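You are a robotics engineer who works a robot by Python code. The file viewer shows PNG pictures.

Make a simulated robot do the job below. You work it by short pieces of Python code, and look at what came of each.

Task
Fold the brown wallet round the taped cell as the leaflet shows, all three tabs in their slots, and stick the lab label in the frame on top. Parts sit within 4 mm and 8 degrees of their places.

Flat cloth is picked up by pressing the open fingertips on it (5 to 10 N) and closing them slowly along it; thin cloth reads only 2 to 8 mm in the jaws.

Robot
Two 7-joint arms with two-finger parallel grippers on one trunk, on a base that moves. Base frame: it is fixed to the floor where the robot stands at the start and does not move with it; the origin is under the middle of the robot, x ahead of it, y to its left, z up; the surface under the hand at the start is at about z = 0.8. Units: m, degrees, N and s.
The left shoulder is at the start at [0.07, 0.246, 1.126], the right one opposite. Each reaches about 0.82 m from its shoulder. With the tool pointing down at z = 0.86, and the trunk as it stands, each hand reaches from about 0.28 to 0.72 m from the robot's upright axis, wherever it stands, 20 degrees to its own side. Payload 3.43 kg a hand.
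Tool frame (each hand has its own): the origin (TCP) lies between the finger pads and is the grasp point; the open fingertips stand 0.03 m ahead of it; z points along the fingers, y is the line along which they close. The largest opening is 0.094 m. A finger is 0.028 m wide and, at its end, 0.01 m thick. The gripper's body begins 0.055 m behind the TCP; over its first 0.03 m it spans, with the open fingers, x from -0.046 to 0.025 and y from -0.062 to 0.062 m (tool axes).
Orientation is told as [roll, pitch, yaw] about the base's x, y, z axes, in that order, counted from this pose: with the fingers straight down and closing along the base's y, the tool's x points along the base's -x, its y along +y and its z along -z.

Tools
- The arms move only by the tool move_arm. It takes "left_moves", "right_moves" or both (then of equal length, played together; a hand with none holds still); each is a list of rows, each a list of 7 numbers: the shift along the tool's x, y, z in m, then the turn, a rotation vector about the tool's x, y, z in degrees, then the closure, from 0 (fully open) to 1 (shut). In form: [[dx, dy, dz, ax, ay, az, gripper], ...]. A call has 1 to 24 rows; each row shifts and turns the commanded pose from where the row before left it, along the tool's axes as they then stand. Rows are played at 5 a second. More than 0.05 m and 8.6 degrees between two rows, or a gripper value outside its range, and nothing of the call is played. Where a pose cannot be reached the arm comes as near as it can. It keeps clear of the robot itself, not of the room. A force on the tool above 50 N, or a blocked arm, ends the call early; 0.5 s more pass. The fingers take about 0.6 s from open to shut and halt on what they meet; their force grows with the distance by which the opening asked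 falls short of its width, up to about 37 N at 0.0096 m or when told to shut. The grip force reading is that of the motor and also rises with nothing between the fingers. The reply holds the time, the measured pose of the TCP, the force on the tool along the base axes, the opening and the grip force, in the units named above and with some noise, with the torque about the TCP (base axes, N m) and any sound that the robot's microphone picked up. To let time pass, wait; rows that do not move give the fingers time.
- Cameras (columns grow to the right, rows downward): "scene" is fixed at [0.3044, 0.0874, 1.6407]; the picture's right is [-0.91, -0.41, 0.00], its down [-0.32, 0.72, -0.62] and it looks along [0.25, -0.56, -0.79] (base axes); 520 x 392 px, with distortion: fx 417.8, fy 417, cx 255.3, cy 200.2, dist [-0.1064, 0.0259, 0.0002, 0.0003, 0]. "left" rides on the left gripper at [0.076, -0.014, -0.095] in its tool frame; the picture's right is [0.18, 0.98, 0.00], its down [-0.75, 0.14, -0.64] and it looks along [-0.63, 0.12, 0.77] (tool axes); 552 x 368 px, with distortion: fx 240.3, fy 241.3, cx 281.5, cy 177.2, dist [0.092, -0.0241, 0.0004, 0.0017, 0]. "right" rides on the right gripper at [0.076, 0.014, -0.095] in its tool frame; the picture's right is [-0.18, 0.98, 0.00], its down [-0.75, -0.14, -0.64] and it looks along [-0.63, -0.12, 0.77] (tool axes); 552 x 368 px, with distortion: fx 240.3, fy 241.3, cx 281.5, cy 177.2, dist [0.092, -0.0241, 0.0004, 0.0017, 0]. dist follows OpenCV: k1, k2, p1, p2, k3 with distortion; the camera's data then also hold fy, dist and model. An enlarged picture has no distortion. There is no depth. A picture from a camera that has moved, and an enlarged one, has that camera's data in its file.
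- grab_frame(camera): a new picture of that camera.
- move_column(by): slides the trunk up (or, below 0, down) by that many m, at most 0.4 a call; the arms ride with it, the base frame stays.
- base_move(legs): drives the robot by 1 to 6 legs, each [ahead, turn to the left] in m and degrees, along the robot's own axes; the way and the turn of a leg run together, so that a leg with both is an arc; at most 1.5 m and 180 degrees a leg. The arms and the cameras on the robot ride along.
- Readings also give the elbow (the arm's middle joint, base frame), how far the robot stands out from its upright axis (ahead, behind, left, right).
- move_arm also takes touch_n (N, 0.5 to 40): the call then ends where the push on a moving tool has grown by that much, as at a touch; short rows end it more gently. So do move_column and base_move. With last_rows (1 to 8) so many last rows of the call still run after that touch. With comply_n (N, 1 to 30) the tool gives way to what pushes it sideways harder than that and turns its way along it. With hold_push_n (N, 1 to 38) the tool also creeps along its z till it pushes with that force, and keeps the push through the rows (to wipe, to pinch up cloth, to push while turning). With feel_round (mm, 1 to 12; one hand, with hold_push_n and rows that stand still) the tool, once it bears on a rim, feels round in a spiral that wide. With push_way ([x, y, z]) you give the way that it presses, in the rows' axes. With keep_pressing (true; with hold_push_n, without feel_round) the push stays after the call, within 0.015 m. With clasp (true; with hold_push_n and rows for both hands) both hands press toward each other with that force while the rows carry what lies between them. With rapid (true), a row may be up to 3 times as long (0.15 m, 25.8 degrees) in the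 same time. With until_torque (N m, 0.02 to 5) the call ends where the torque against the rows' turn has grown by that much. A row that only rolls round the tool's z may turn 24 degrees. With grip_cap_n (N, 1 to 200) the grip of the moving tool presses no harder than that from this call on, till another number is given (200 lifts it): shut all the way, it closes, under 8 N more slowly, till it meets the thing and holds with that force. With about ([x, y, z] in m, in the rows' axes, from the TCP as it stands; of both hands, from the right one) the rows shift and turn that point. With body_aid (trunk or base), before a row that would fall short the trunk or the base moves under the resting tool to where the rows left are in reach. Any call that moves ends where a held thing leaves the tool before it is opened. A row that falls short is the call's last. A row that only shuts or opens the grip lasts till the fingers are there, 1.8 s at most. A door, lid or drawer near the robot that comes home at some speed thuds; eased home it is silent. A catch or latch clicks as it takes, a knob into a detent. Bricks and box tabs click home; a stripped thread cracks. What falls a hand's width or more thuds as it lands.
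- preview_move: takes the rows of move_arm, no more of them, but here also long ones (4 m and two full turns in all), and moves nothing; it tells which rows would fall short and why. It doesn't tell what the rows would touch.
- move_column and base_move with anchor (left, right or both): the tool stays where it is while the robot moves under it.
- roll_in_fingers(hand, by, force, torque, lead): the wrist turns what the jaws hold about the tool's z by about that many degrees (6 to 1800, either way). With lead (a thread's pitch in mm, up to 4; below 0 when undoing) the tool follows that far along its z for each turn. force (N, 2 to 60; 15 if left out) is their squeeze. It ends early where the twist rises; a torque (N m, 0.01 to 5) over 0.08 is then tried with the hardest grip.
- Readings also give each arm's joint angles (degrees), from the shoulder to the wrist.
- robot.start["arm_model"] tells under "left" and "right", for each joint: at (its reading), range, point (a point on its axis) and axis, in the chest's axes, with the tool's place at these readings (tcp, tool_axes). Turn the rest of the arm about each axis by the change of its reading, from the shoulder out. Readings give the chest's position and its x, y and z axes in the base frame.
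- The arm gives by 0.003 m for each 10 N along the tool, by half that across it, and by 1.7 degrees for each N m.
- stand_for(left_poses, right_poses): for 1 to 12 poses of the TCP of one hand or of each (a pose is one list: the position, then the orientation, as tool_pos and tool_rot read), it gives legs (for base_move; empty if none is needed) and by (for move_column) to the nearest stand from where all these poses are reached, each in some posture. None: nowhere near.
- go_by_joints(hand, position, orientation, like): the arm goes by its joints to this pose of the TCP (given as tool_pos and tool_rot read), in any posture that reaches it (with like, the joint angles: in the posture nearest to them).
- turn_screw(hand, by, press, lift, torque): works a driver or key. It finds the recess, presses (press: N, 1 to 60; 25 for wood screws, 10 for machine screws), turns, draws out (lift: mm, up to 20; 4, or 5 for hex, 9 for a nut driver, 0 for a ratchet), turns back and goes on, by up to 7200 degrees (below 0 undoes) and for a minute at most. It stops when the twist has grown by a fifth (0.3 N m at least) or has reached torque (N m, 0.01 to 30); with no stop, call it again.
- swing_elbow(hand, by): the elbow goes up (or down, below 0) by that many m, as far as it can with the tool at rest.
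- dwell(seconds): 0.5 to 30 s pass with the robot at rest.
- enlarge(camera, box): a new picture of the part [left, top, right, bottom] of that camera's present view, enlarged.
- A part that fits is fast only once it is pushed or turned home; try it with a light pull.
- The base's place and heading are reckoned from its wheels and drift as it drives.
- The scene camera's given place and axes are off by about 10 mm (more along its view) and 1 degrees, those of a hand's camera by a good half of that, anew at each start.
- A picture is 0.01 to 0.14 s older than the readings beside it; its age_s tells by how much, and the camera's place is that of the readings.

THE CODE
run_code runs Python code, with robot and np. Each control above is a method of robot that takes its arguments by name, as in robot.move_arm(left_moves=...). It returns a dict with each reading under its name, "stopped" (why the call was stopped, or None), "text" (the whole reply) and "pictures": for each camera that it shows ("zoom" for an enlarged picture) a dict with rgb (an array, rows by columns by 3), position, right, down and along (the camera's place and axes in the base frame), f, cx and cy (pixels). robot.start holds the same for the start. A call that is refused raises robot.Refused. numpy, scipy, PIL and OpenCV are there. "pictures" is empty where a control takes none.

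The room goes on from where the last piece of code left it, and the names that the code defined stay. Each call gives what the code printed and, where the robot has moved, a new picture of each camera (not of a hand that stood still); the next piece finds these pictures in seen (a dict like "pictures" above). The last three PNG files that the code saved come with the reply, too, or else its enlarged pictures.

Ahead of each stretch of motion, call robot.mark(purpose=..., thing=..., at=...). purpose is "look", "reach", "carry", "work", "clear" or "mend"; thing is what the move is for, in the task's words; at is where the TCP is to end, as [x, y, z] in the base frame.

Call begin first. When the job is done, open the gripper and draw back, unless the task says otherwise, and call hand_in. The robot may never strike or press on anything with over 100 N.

Request:
begin()

```text
The code runs in /workdir/runs/start0.
clock: 0.0
left_tool_pos: [0.5602, -0.0425, 1.0973]
left_tool_rot: [0.0, 0.0, 0.0]
left_contact_force: [-0.3, 0.5, 0.3]
left_torque: [-0.03, 0.0, -0.03]
left_gripper_width: 0.0942
left_grasp_force: 0.0
left_joint angles: [132.8, -14.5, 37.1, 50.2, 13.2, -100.8, 69.0]
left_elbow: [0.2926, 0.155, 1.2938]
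right_tool_pos: [0.3309, -0.4967, 1.1326]
right_tool_rot: [-0.1, 0.0, 0.0]
right_contact_force: [1.2, -0.7, -0.2]
right_torque: [0.01, 0.03, -0.02]
right_gripper_width: 0.094
right_grasp_force: 0.1
right_joint angles: [169.6, -7.2, -51.6, 109.2, 37.4, -83.4, -31.4]
right_elbow: [0.1418, -0.2294, 1.4097]
trunk travel left (down, up): [-0.706, 0.134]
robot x, y, heading: [0.0015, 0.0014, 0.1]
stands out: [0.616, 0.272, 0.312, 0.559]
chest position: [0.0002, -0.0002, 1.1253]
chest axes: [[1.0, 0.0, -0.0001], [0.0, 1.0, 0.0002], [0.0001, -0.0002, 1.0]]
at 0 s; pictures: scene, right, left
```

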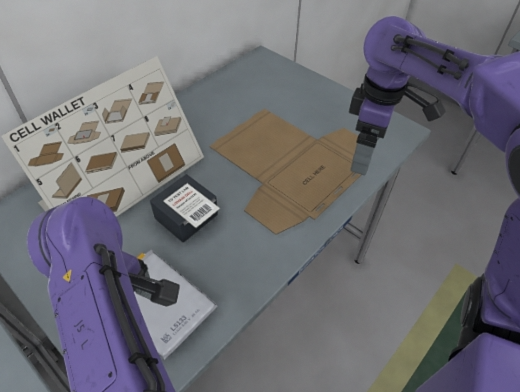

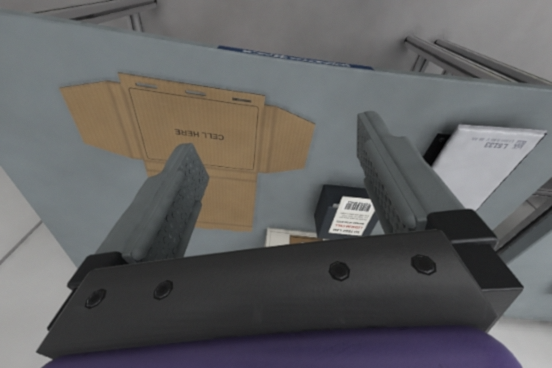

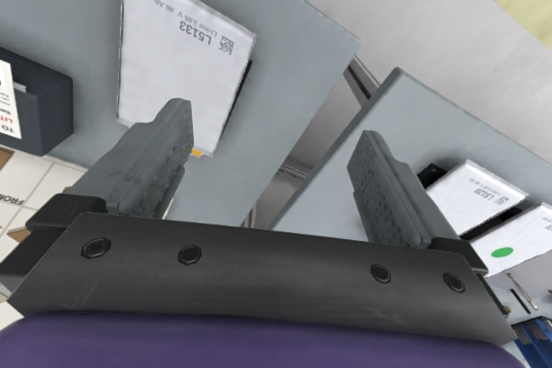

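```python
from PIL import Image
import cv2
print(robot.start.keys())
for k,v in robot.start['pictures'].items():
    print(k,{a:b for a,b in v.items() if a!='rgb'})
def save(im,name): Image.fromarray(np.asarray(im).astype(np.uint8)).save(name)
r=robot.enlarge(camera='scene',box=[0,50,210,220]); save(r['pictures']['zoom']['rgb'],'a.png'); print(r['text'], r['pictures']['zoom']['rgb'].shape)
r=robot.enlarge(camera='scene',box=[200,100,370,240]); save(r['pictures']['zoom']['rgb'],'b.png')
r=robot.enlarge(camera='scene',box=[110,160,270,370]); save(r['pictures']['zoom']['rgb'],'c.png')
print({a:b for a,b in r['pictures']['zoom'].items() if a!='rgb'})
```

```text
dict_keys(['stopped', 'text', 'clock', 'left_tool_pos', 'left_tool_rot', 'left_contact_force', 'left_torque', 'left_gripper_width', 'left_grasp_force', 'left_joint angles', 'left_elbow', 'right_tool_pos', 'right_tool_rot', 'right_contact_force', 'right_torque', 'right_gripper_width', 'right_grasp_force', 'right_joint angles', 'right_elbow', 'trunk travel left (down, up)', 'robot x, y, heading', 'stands out', 'chest position', 'chest axes', 'pictures', 'arm_model'])
scene {'position': array([0.3044, 0.0874, 1.6407]), 'right': array([-0.9124, -0.4092,  0.    ]), 'down': array([-0.3213,  0.7164, -0.6193]), 'along': array([ 0.2534, -0.565 , -0.7852]), 'f': 417.8, 'cx': 255.3, 'cy': 200.2, 'fy': 417.0, 'dist': array([-0.1064,  0.0259,  0.0002,  0.0003,  0.    ]), 'model': 'radial', 'age_s': 0.085}
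right {'position': array([ 0.2551, -0.4812,  1.2272]), 'right': array([ 1.846e-01,  9.828e-01, -5.000e-04]), 'down': array([ 0.7532, -0.1411,  0.6425]), 'along': array([ 0.6313, -0.1191, -0.7663]), 'f': 240.3, 'cx': 281.5, 'cy': 177.2, 'fy': 241.3, 'dist': array([ 0.092 , -0.0241,  0.0004,  0.0017,  0.    ]), 'model': 'radial', 'age_s': 0.077}
left {'position': array([ 0.4829, -0.0575,  1.1926]), 'right': array([-0.1848,  0.9827,  0.    ]), 'down': array([0.7534, 0.1416, 0.6421]), 'along': array([ 0.6311,  0.1187, -0.7665]), 'f': 240.3, 'cx': 281.5, 'cy': 177.2, 'fy': 241.3, 'dist': array([ 0.092 , -0.0241,  0.0004,  0.0017,  0.    ]), 'model': 'radial', 'age_s': 0.072}
2.18 times; it has an f, cx and cy of its own (392, 520, 3)
{'position': array([0.3044, 0.0874, 1.6407]), 'right': array([-0.9124, -0.4092,  0.    ]), 'down': array([-0.3213,  0.7164, -0.6193]), 'along': array([ 0.2534, -0.565 , -0.7852]), 'f': 756.6, 'cx': 382.1, 'cy': 73.9, 'age_s': 0.085}
at 0 s; pictures: a.png, b.png, c.png
```

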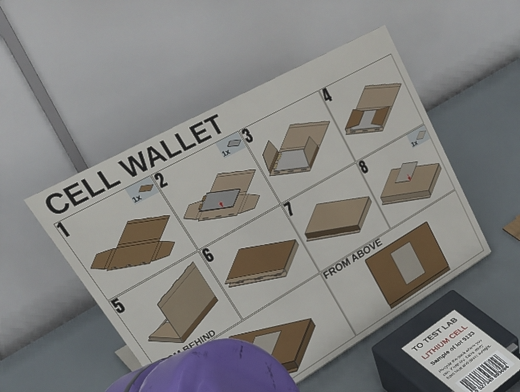

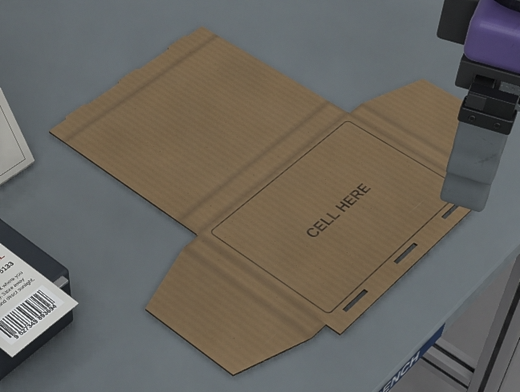

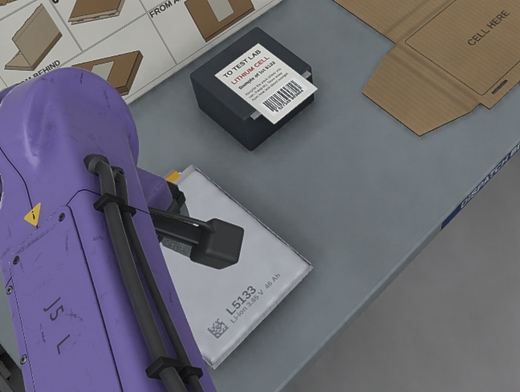

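```python
def zoom(cam,box,name=None,scale=2):
    r=robot.enlarge(camera=cam,box=box); p=r['pictures']['zoom']
    if name:
        im=cv2.resize(p['rgb'],None,fx=scale,fy=scale,interpolation=cv2.INTER_CUBIC); save(im,name)
    return p
zoom('scene',[10,105,110,180],'a.png');zoom('scene',[90,70,190,145],'b.png');zoom('scene',[30,135,130,210],'c.png');
```

```text
at 0 s; pictures: a.png, b.png, c.png
```

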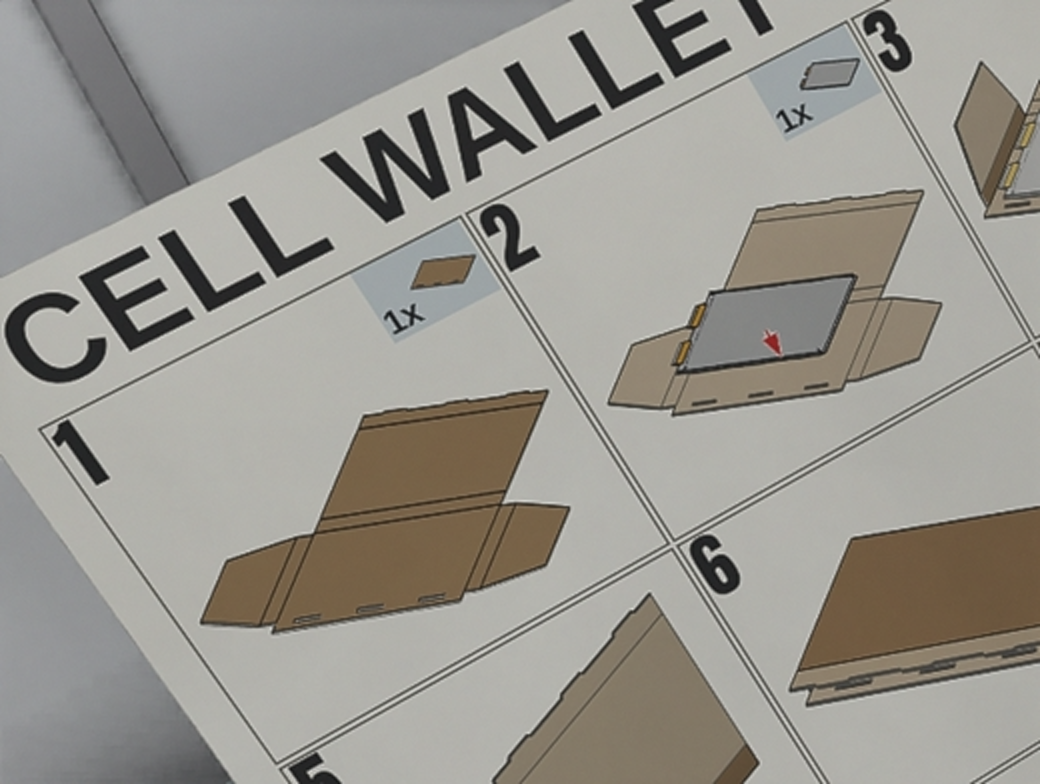

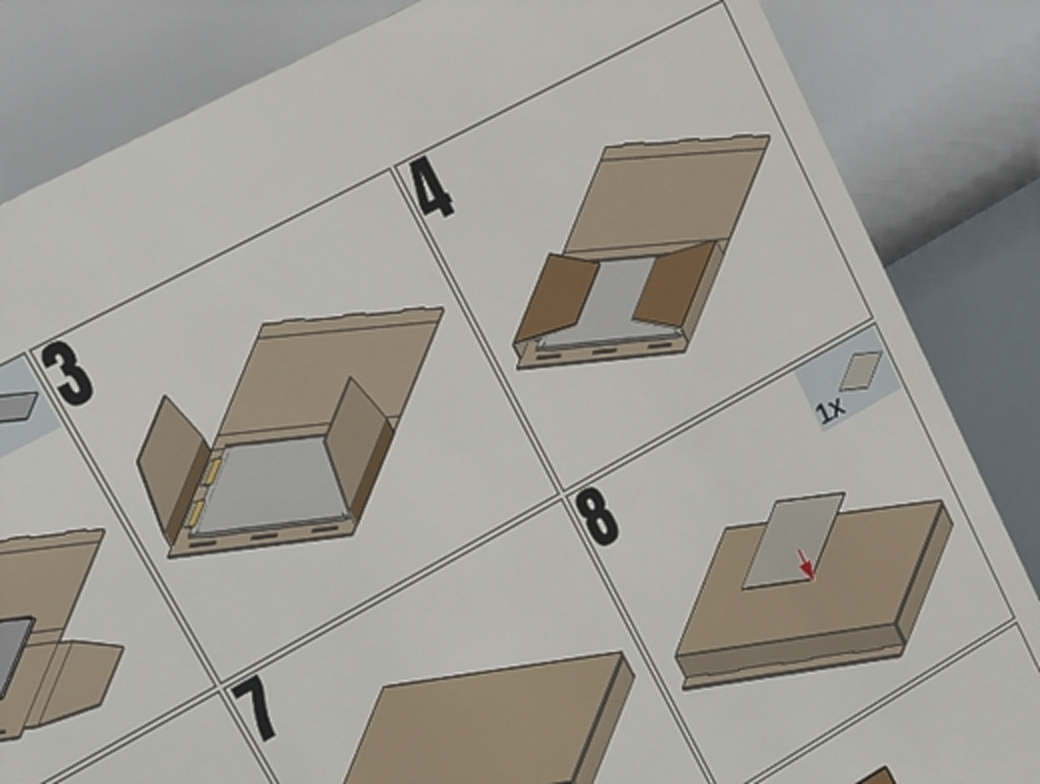

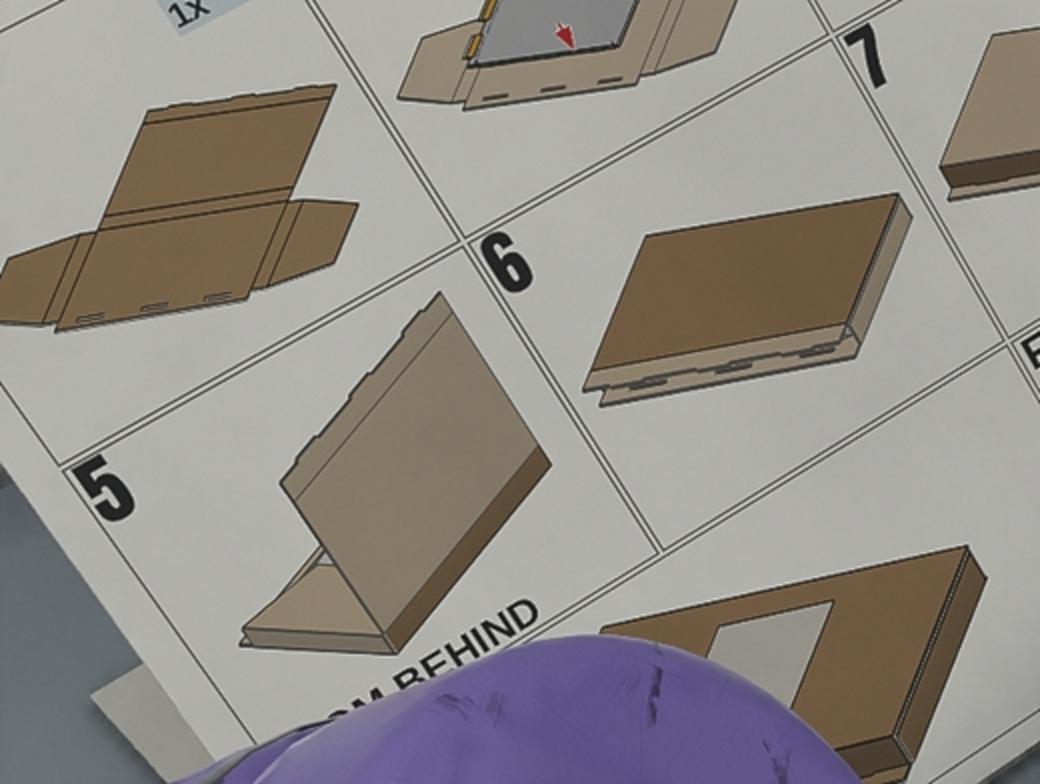

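```python
zoom('scene',[110,110,210,185],'a.png');zoom('scene',[140,170,230,245],'b.png');zoom('scene',[105,115,165,160],'c.png');
```

```text
at 0 s; pictures: a.png, b.png, c.png
```

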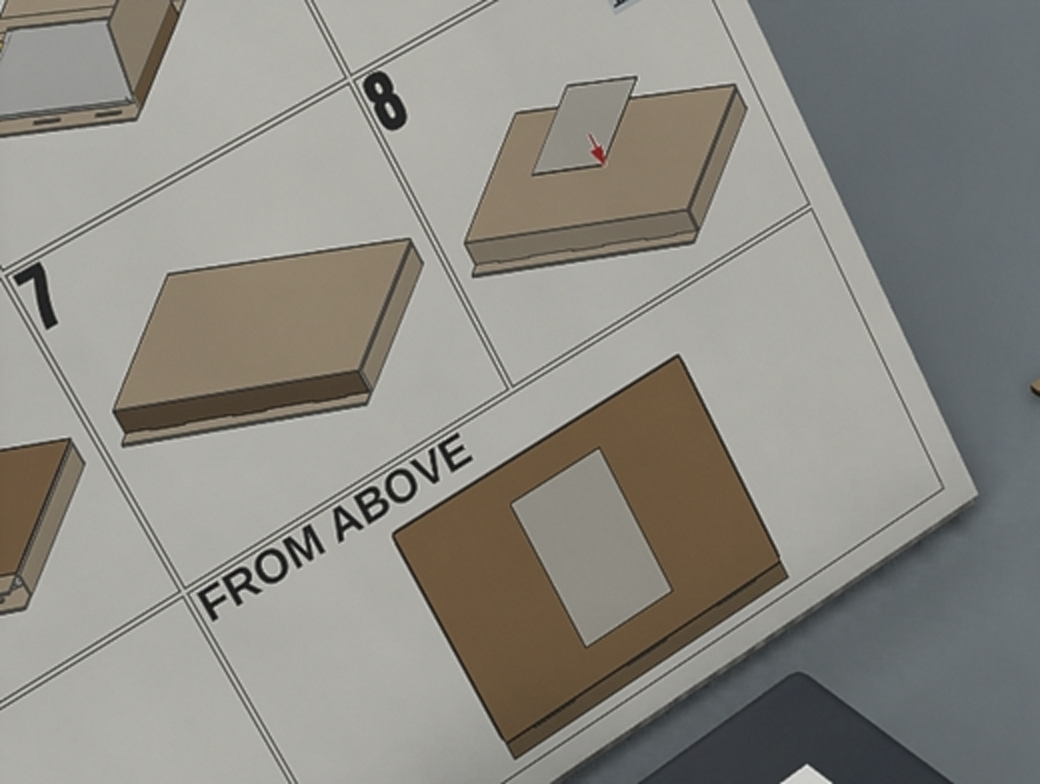

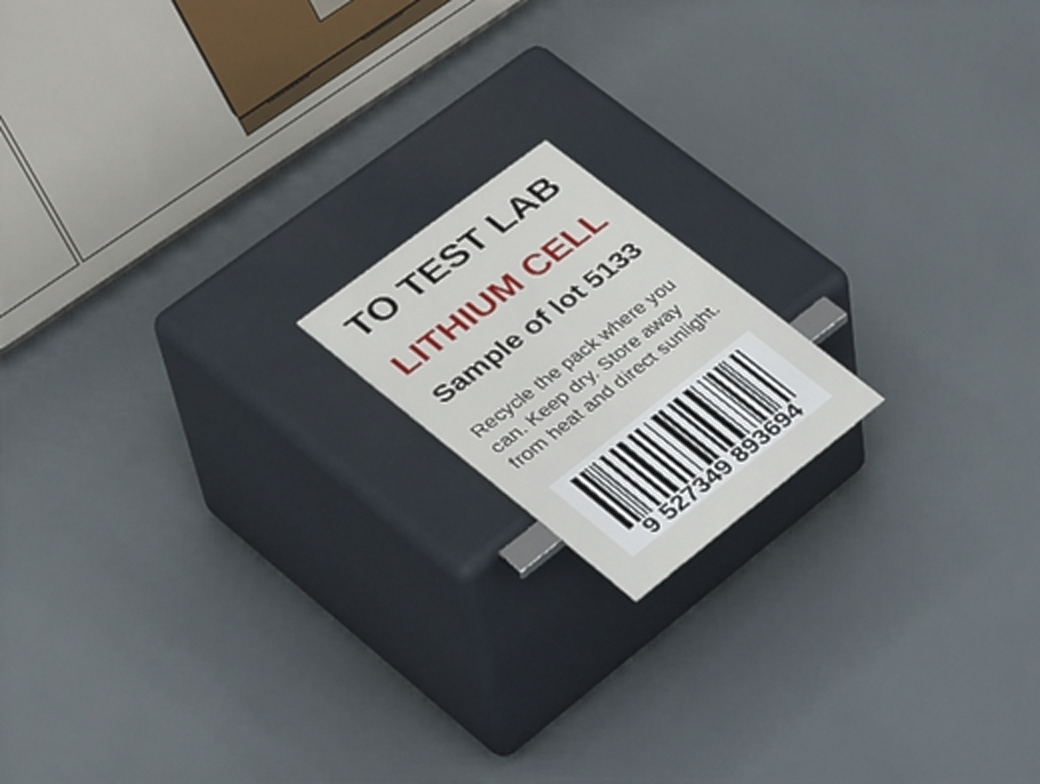

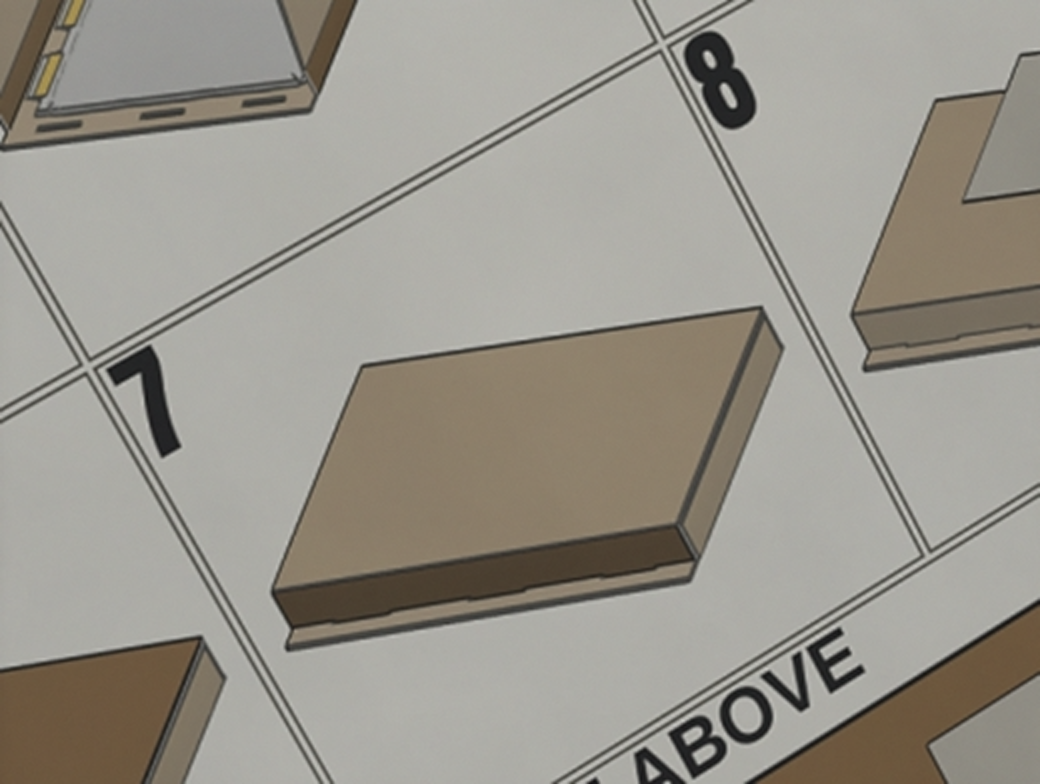

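```python
zoom('right',[50,55,330,240],'a.png');zoom('left',[80,0,330,170],'b.png');zoom('right',[300,100,552,268],'c.png');
```

```text
at 0 s; pictures: a.png, b.png, c.png
```

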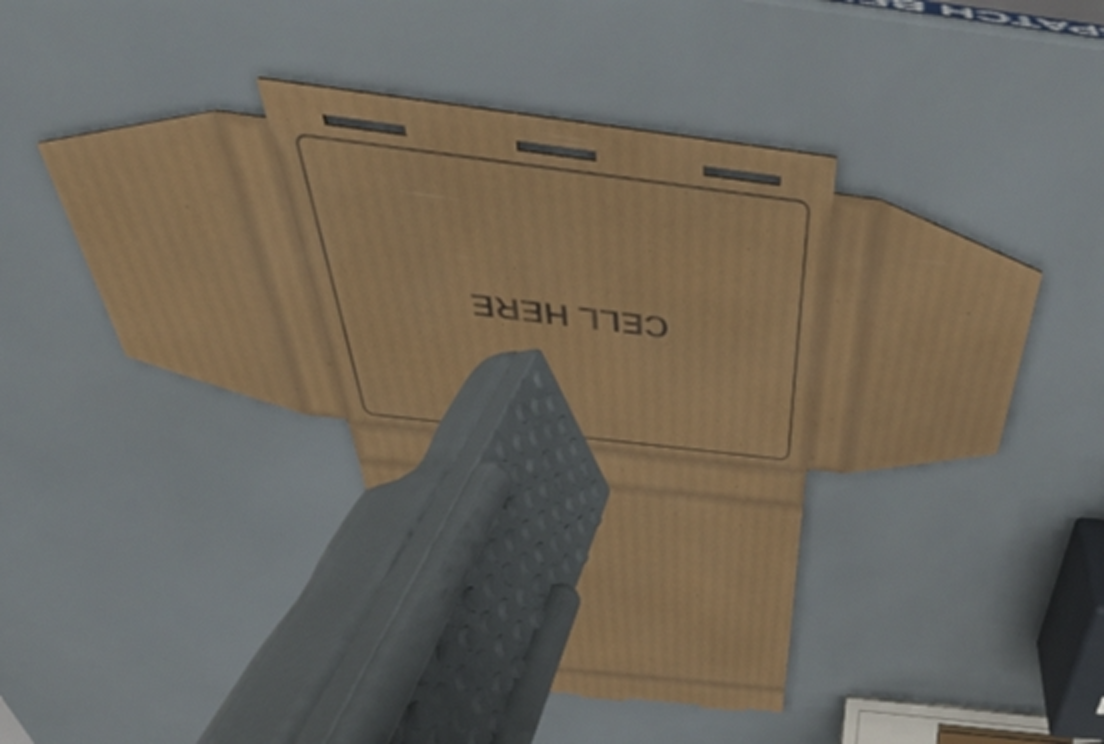

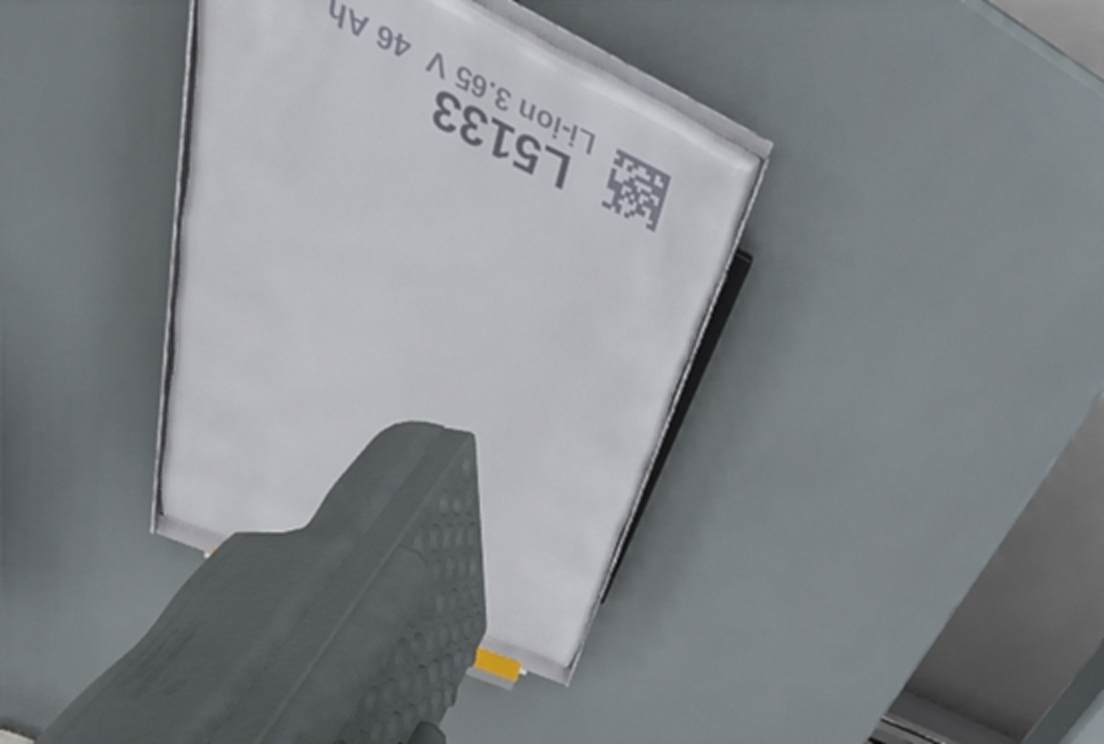

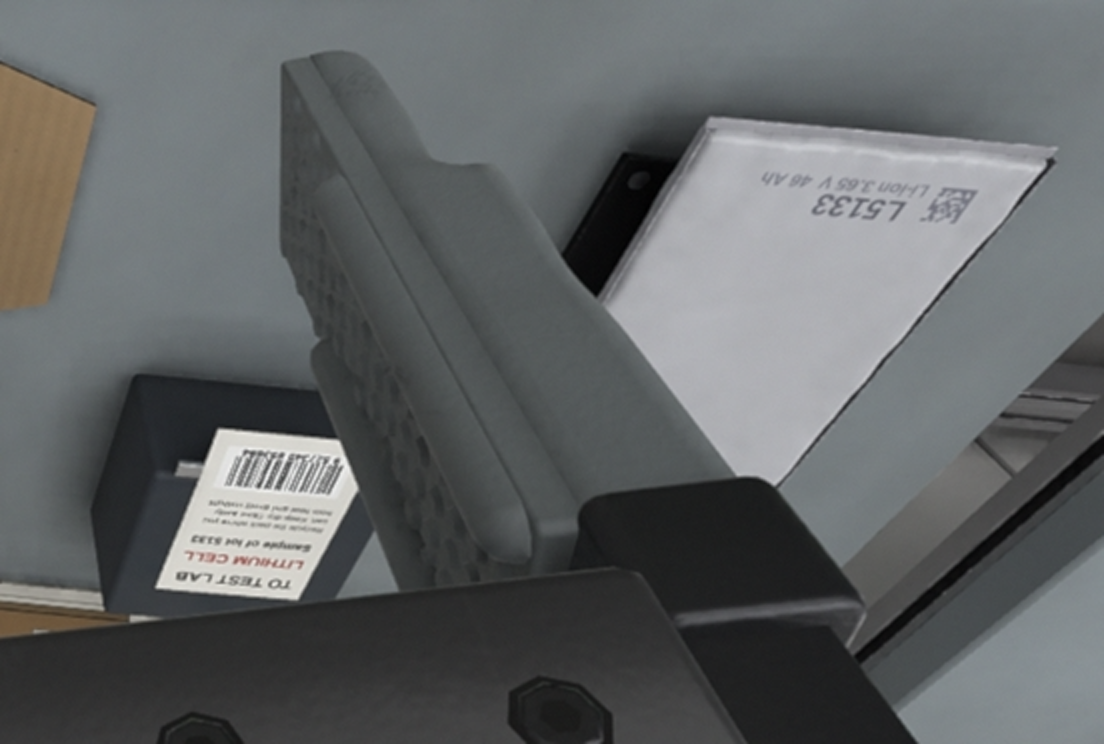

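```python
from scipy.spatial.transform import Rotation as Rot
np.set_printoptions(precision=4,suppress=True,linewidth=150)
def ray(p,u,v):
    if 'dist' in p:
        K=np.array([[p['f'],0,p['cx']],[0,p.get('fy',p['f']),p['cy']],[0,0,1]])
        x,y=cv2.undistortPoints(np.array([[[u,v]]],float),K,np.array(p['dist']))[0,0]
    else: x,y=(u-p['cx'])/p['f'],(v-p['cy'])/p['f']
    d=p['right']*x+p['down']*y+p['along']; return np.array(p['position']),d/np.linalg.norm(d)
def onz(p,u,v,z):
    o,d=ray(p,u,v); return o+d*(z-o[2])/d[2]
def proj(p,P):
    P=np.asarray(P,float); q=P-p['position']; x=q@p['right']/(q@p['along']); y=q@p['down']/(q@p['along'])
    if 'dist' in p:
        k1,k2,p1,p2,k3=p['dist']; r2=x*x+y*y; s=1+k1*r2+k2*r2**2+k3*r2**3
        x,y=x*s+2*p1*x*y+p2*(r2+2*x*x),y*s+p1*(r2+2*y*y)+2*p2*x*y
    return np.stack([p['f']*x+p['cx'],p.get('fy',p['f'])*y+p['cy']],-1)
def tri(*rays):
    A=np.zeros((3,3));b=np.zeros(3)
    for o,d in rays:
        M=np.eye(3)-np.outer(d,d);A+=M;b+=M@o
    P=np.linalg.solve(A,b); return P,[round(float(np.linalg.norm(np.cross(P-o,d))),4) for o,d in rays]
def s2(u,v): return (u+.5)/2-.5,(v+.5)/2-.5
Sw=zoom('scene',[200,100,370,240],'a.png'); Rw=zoom('right',[50,55,330,240]); Lc=zoom('left',[80,0,330,170]); Rc=zoom('right',[300,100,552,268]); Sl=zoom('scene',[140,170,230,245]); Sc=zoom('scene',[100,240,260,360],'b.png')
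pairs=[((233,375),(1042,271)),((146,309),(998,452)),((341,334),(836,156)),((49,132),(783,712)),((424,79),(126,357)),((197,235),(806,471))]
for a,b in pairs:
    print(tri(ray(Sw,*a),ray(Rw,*s2(*b))), onz(Sw,*a,0.8), onz(Rw,*s2(*b),0.8))
print('label')
for a,b in [((885,400),(218,429)),((546,140),(156,589)),((297,323),(298,600))]:
    print(tri(ray(Sl,*s2(*a)),ray(Rc,*s2(*b))))
print(robot.start['arm_model'])
```

```text
(array([ 0.4944, -0.4565,  0.7794]), [0.0025, 0.0025]) [ 0.4876 -0.4419  0.8   ] [ 0.4858 -0.4584  0.8   ]
(array([ 0.597 , -0.4906,  0.7843]), [0.0048, 0.0048]) [ 0.5875 -0.476   0.8   ] [ 0.59   -0.4926  0.8   ]
(array([ 0.4222, -0.5452,  0.7704]), [0.0024, 0.0024]) [ 0.416  -0.5222  0.8   ] [ 0.4136 -0.5419  0.8   ]
(array([ 0.7896, -0.6633,  0.7896]), [0.01, 0.01]) [ 0.7761 -0.6422  0.8   ] [ 0.7893 -0.6677  0.8   ]
(array([ 0.4559, -0.9365,  0.7662]), [0.0125, 0.0125]) [ 0.4453 -0.8793  0.8   ] [ 0.4482 -0.919   0.8   ]
(array([ 0.593 , -0.6002,  0.7784]), [0.0068, 0.0068]) [ 0.5804 -0.5764  0.8   ] [ 0.5837 -0.5989  0.8   ]
label
(array([ 0.6251, -0.4199,  0.8629]), [0.0044, 0.0044])
(array([ 0.7328, -0.4551,  0.8673]), [0.006, 0.006])
(array([ 0.7555, -0.3818,  0.8688]), [0.0051, 0.0051])
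{'left': {'at': [132.76, -14.53, 37.14, 50.22, 13.16, -100.84, 68.99], 'range': [[-66.0, 170.0], [-23.0, 147.0], [-147.0, 147.0], [2.0, 144.0], [-164.0, 164.0], [-164.0, 164.0], [-172.0, 172.0]], 'point': [[0.0699, 0.1773, 0.0], [0.0699, 0.2465, 0.0], [0.1316, 0.2247, 0.0571], [0.2884, 0.1565, 0.17], [0.3804, 0.0966, 0.1864], [0.559, -0.042, 0.1618], [0.5591, -0.0421, 0.1068]], 'axis': [[0.0, -1.0, 0.0002], [-0.679, 0.0001, 0.7341], [-0.7106, 0.2508, -0.6574], [0.5568, 0.7716, -0.3076], [-0.7852, 0.6097, 0.1082], [-0.8088, -0.3099, 0.4998], [-0.0007, 0.0007, 1.0]], 'slides': [False, False, False, False, False, False, False], 'tcp': [0.5592, -0.0422, -0.0282], 'tool_axes': [[-1.0, 0.0002, -0.0007], [0.0002, 1.0, -0.0007], [0.0007, -0.0007, -1.0]]}, 'right': {'at': [169.6, -7.21, -51.58, 109.23, 37.43, -83.43, -31.36], 'range': [[-66.0, 170.0], [-23.0, 147.0], [-147.0, 147.0], [2.0, 144.0], [-164.0, 164.0], [-164.0, 164.0], [-172.0, 172.0]], 'point': [[0.0699, -0.1769, 0.0001], [0.0699, -0.2461, 0.0001], [0.0854, -0.2352, 0.0849], [0.1403, -0.2327, 0.2822], [0.2087, -0.3198, 0.2734], [0.3304, -0.4961, 0.1971], [0.3304, -0.4961, 0.1421]], 'axis': [[0.0, -1.0, 0.0002], [0.9836, 0.0, -0.1804], [0.179, 0.1258, 0.9758], [0.7565, 0.6165, -0.2182], [0.5349, -0.7753, -0.3358], [-0.4506, -0.7394, -0.5002], [0.0001, -0.0001, -1.0]], 'slides': [False, False, False, False, False, False, False], 'tcp': [0.3304, -0.4961, 0.0071], 'tool_axes': [[-1.0, 0.0, -0.0001], [0.0, 1.0, -0.0001], [0.0001, -0.0001, -1.0]]}}
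at 0 s; pictures: a.png, b.png
```

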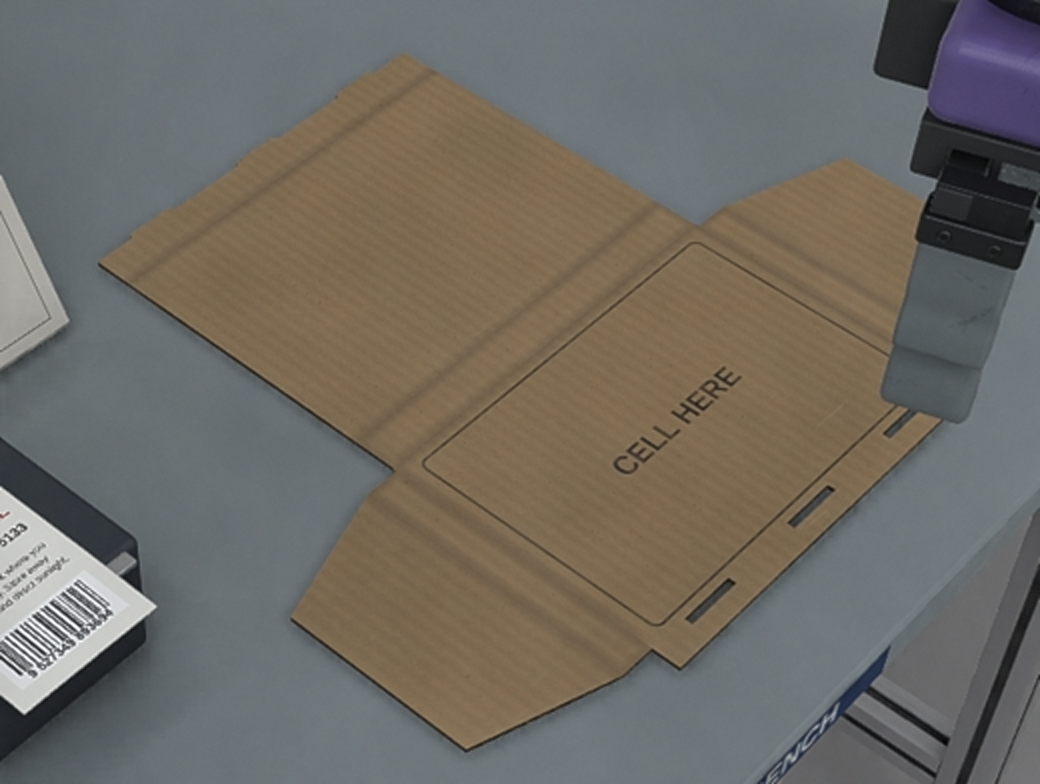

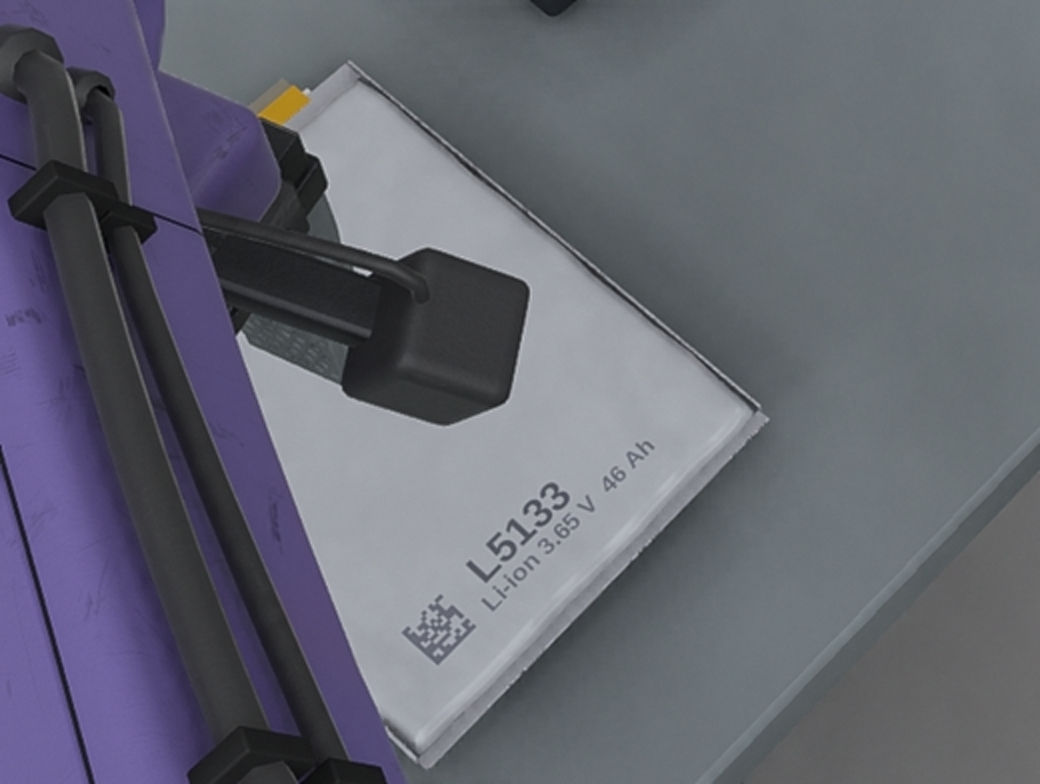

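```python
L0=robot.start['pictures']['left'];R0=robot.start['pictures']['right'];S0=robot.start['pictures']['scene']
print(tri(ray(Sc,*s2(428,768)),ray(Rc,*s2(1057,148)),ray(Lc,*s2(773,144))))
print(tri(ray(Sc,*s2(768,420)),ray(Rc,*s2(709,117))))
print(tri(ray(Sc,*s2(349,62)),ray(Lc,*s2(151,530))))
Ll=zoom('left',[0,30,150,230],'a.png')
Sr=zoom('scene',[330,90,450,180],'b.png')
def ortho(p,c,z,size=0.8,n=1000,yaw=0):
    # image up = +x(rotated), left = +y
    a=np.radians(yaw); ex=np.array([np.cos(a),np.sin(a),0]); ey=np.array([-np.sin(a),np.cos(a),0])
    g=(np.arange(n)-n/2)*size/n
    P=np.array([c[0],c[1],z])-g[:,None,None]*ex-g[None,:,None]*ey
    uv=proj(p,P).astype(np.float32)
    return cv2.remap(p['rgb'],uv[...,0],uv[...,1],cv2.INTER_CUBIC)
save(ortho(S0,[0.6,-0.5],0.79,1.4),'c.png')
```

```text
(array([ 0.5588, -0.0721,  0.8332]), [0.0078, 0.0019, 0.0086])
(array([ 0.5251, -0.2109,  0.8237]), [0.0004, 0.0004])
(array([ 0.6941, -0.252 ,  0.875 ]), [0.0074, 0.0074])
at 0 s; pictures: a.png, b.png, c.png
```

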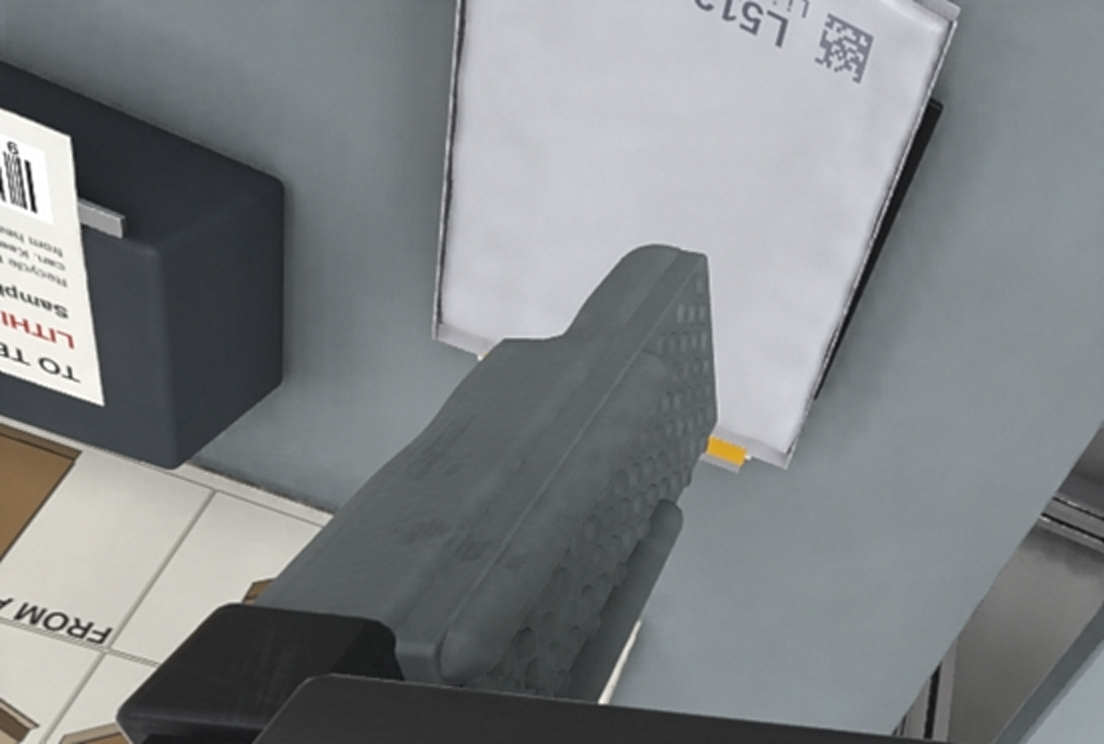

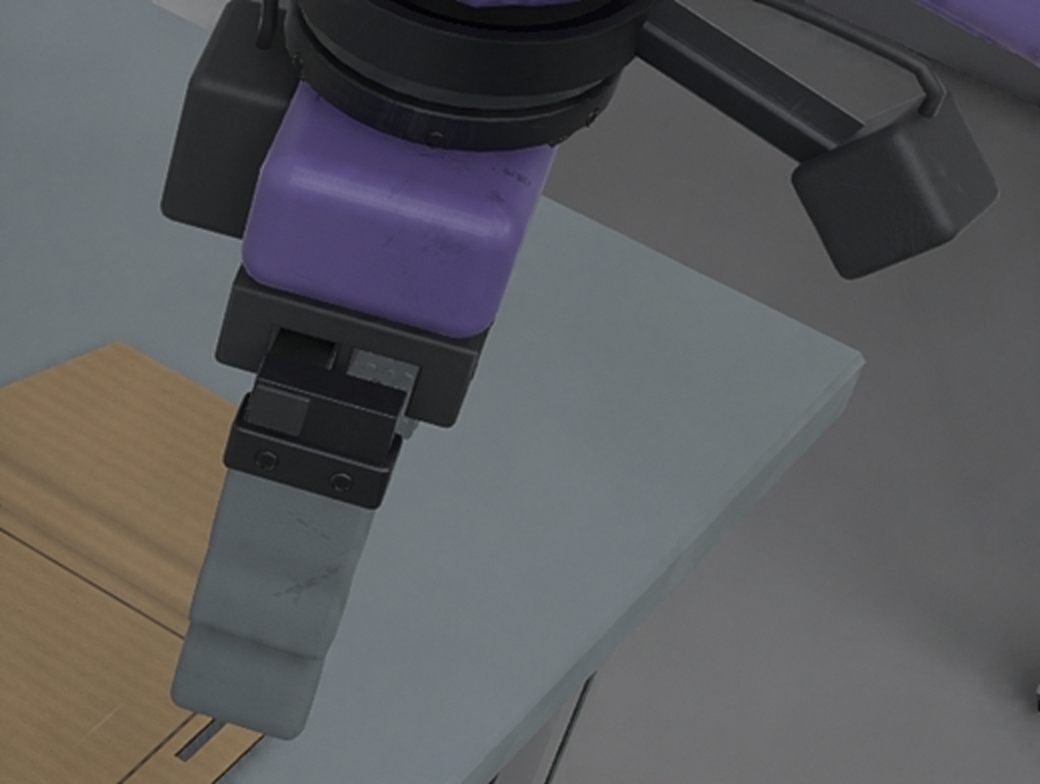

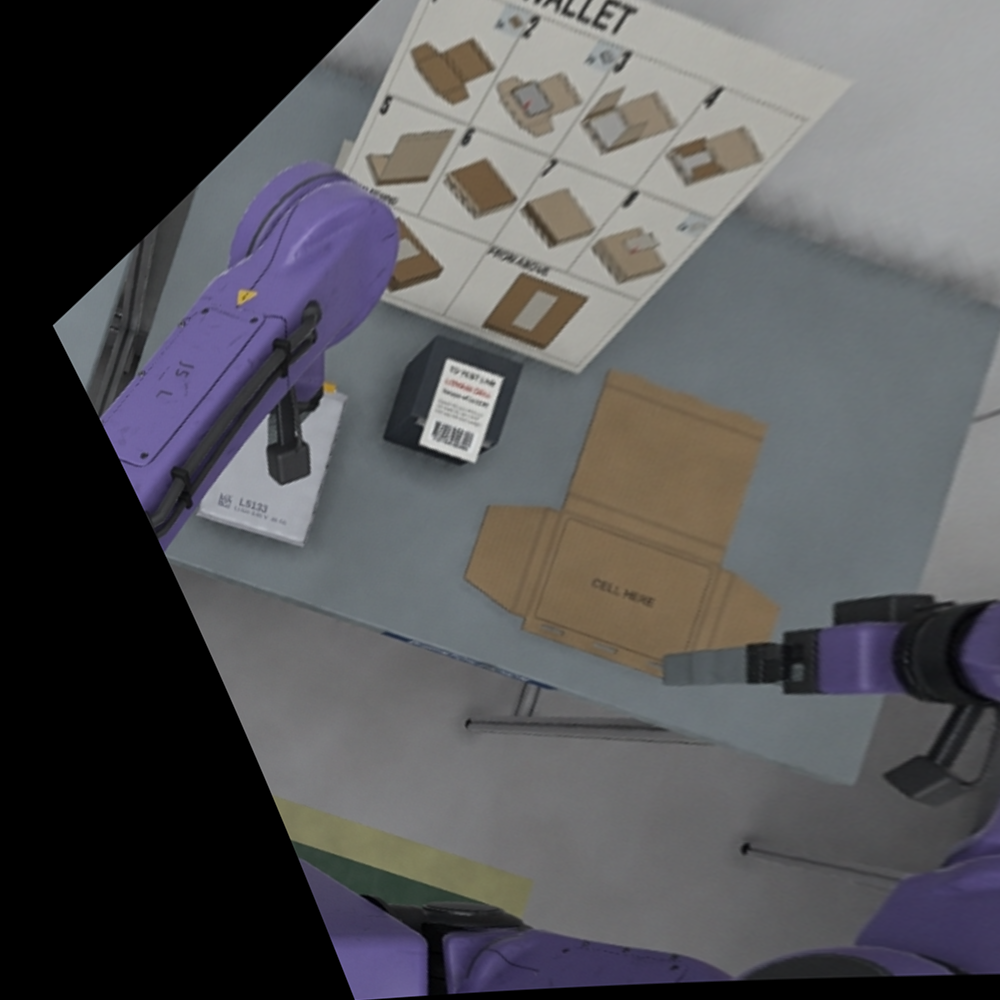

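```python
import time
SZ={'scene':(520,392),'left':(552,368),'right':(552,368)}
def mosaic(cam,box=None,k=5):
    W,H=SZ[cam]
    if box is None: box=[0,0,W,H]
    tw,th=W/k,H/k
    nx=max(1,int(np.ceil((box[2]-box[0]-tw)/(tw*0.8)))+1); ny=max(1,int(np.ceil((box[3]-box[1]-th)/(th*0.8)))+1)
    f=robot.start['pictures'][cam]['f']*k
    OW,OH=int(W*k*1.15),int(H*k*1.15); cx,cy=OW/2,OH/2
    acc=np.zeros((OH,OW,3),np.float32); ws=np.zeros((OH,OW),np.float32); ps=[]
    wy=np.minimum(np.arange(H)+1,H-np.arange(H));wx=np.minimum(np.arange(W)+1,W-np.arange(W))
    for x in np.linspace(box[0],max(box[0],box[2]-tw),nx):
        for y in np.linspace(box[1],max(box[1],box[3]-th),ny):
            p=robot.enlarge(camera=cam,box=[int(x),int(y),min(W,int(x+tw)),min(H,int(y+th))])['pictures']['zoom']; ps.append(p)
            h,w=p['rgb'].shape[:2]
            wt=np.outer(np.minimum(np.arange(h),h-1-np.arange(h)),np.minimum(np.arange(w),w-1-np.arange(w))).astype(np.float32)
            s=f/p['f']; M=np.array([[s,0,cx-s*p['cx']],[0,s,cy-s*p['cy']]])
            ww=cv2.warpAffine(wt,M,(OW,OH))
            acc+=cv2.warpAffine(p['rgb'],M,(OW,OH),flags=cv2.INTER_CUBIC,borderMode=cv2.BORDER_REPLICATE)*ww[...,None]; ws+=ww
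    out={a:np.mean([p[a] for p in ps],0) for a in ('position','right','down','along')}
    out.update(rgb=(acc/np.maximum(ws,1e-6)[...,None]).clip(0,255).astype(np.uint8),f=f,cx=cx,cy=cy,cam=cam)
    return out
t=time.time()
MS0=mosaic('scene',[0,40,450,392]); MR0=mosaic('right',[0,0,552,270]); ML0=mosaic('left',[0,0,420,250]); print(time.time()-t)
YT=-18
save(ortho(MS0,[0.555,-0.70],0.785,0.5,1100,YT),'a.png');save(ortho(MR0,[0.555,-0.72],0.785,0.5,1100,YT),'b.png')
```

```text
91.71807646751404
at 0 s; pictures: a.png, b.png
```

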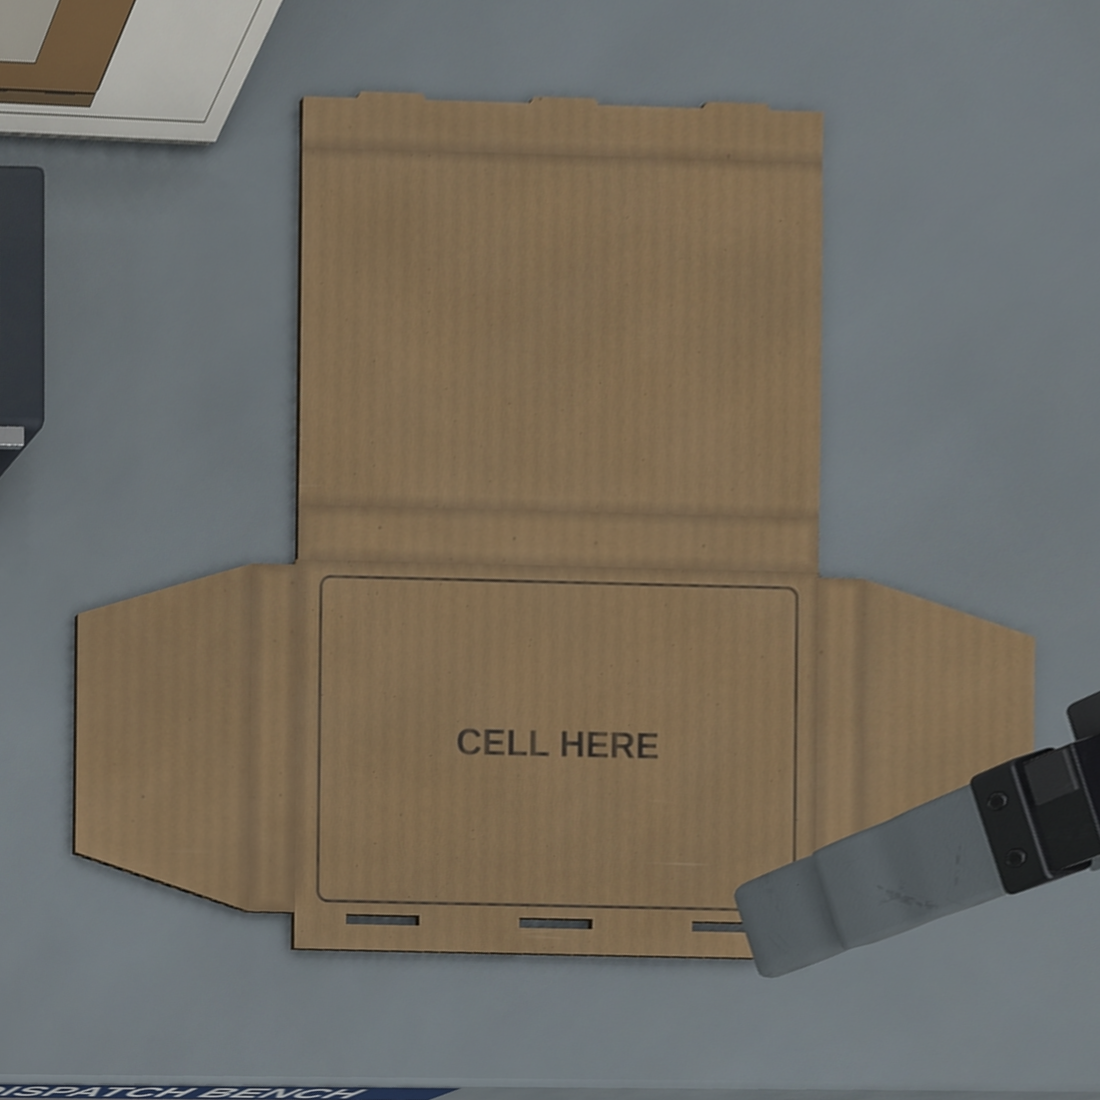

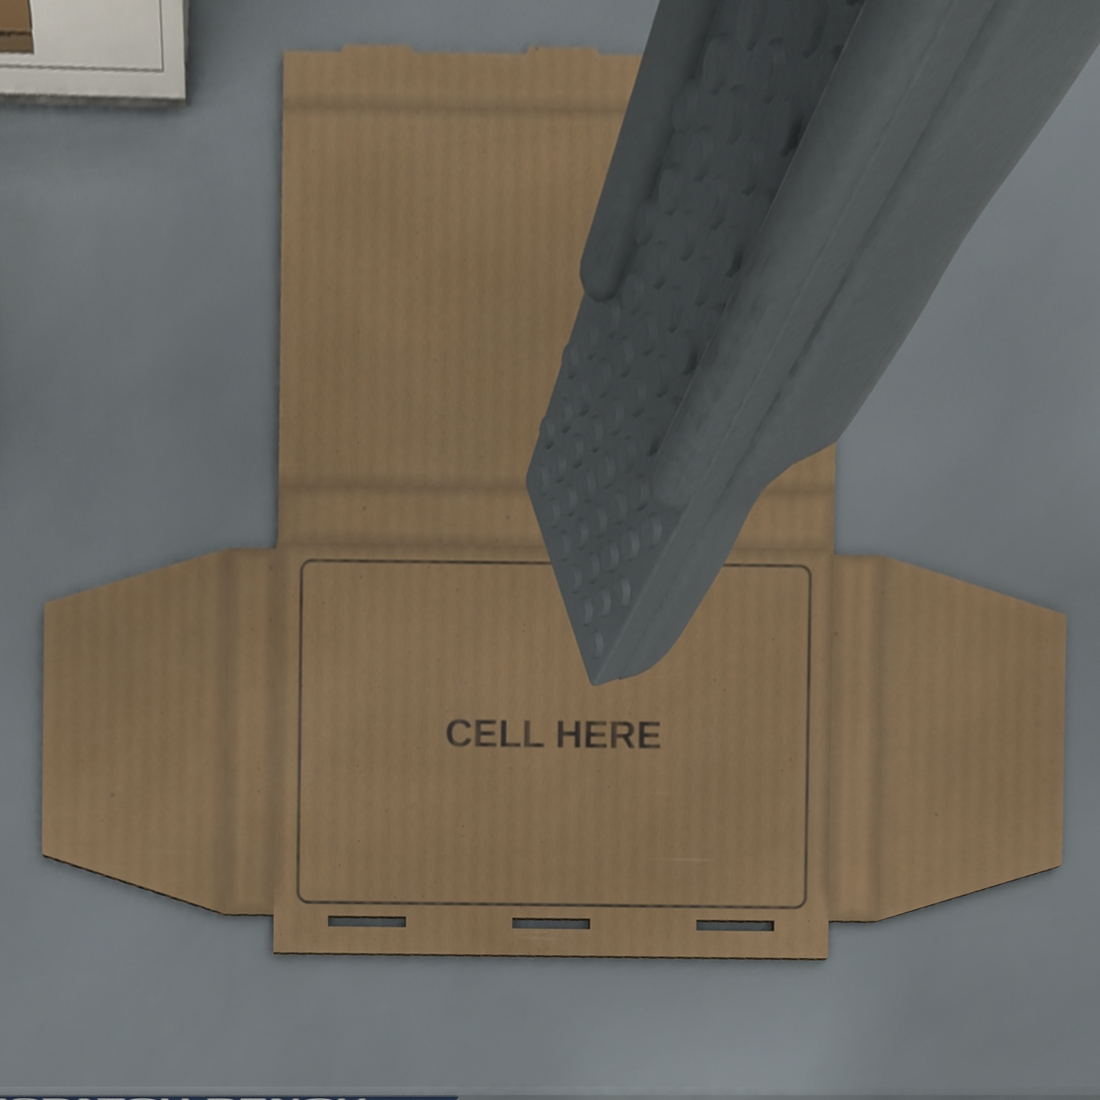

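```python
save(ortho(MS0,[0.68,-0.27],0.85,0.5,1100,YT),'a.png');save(ortho(MR0,[0.68,-0.27],0.85,0.5,1100,YT),'b.png');save(ortho(ML0,[0.68,-0.27],0.85,0.5,1100,YT),'c.png')
```

```text
at 0 s; pictures: a.png, b.png, c.png
```

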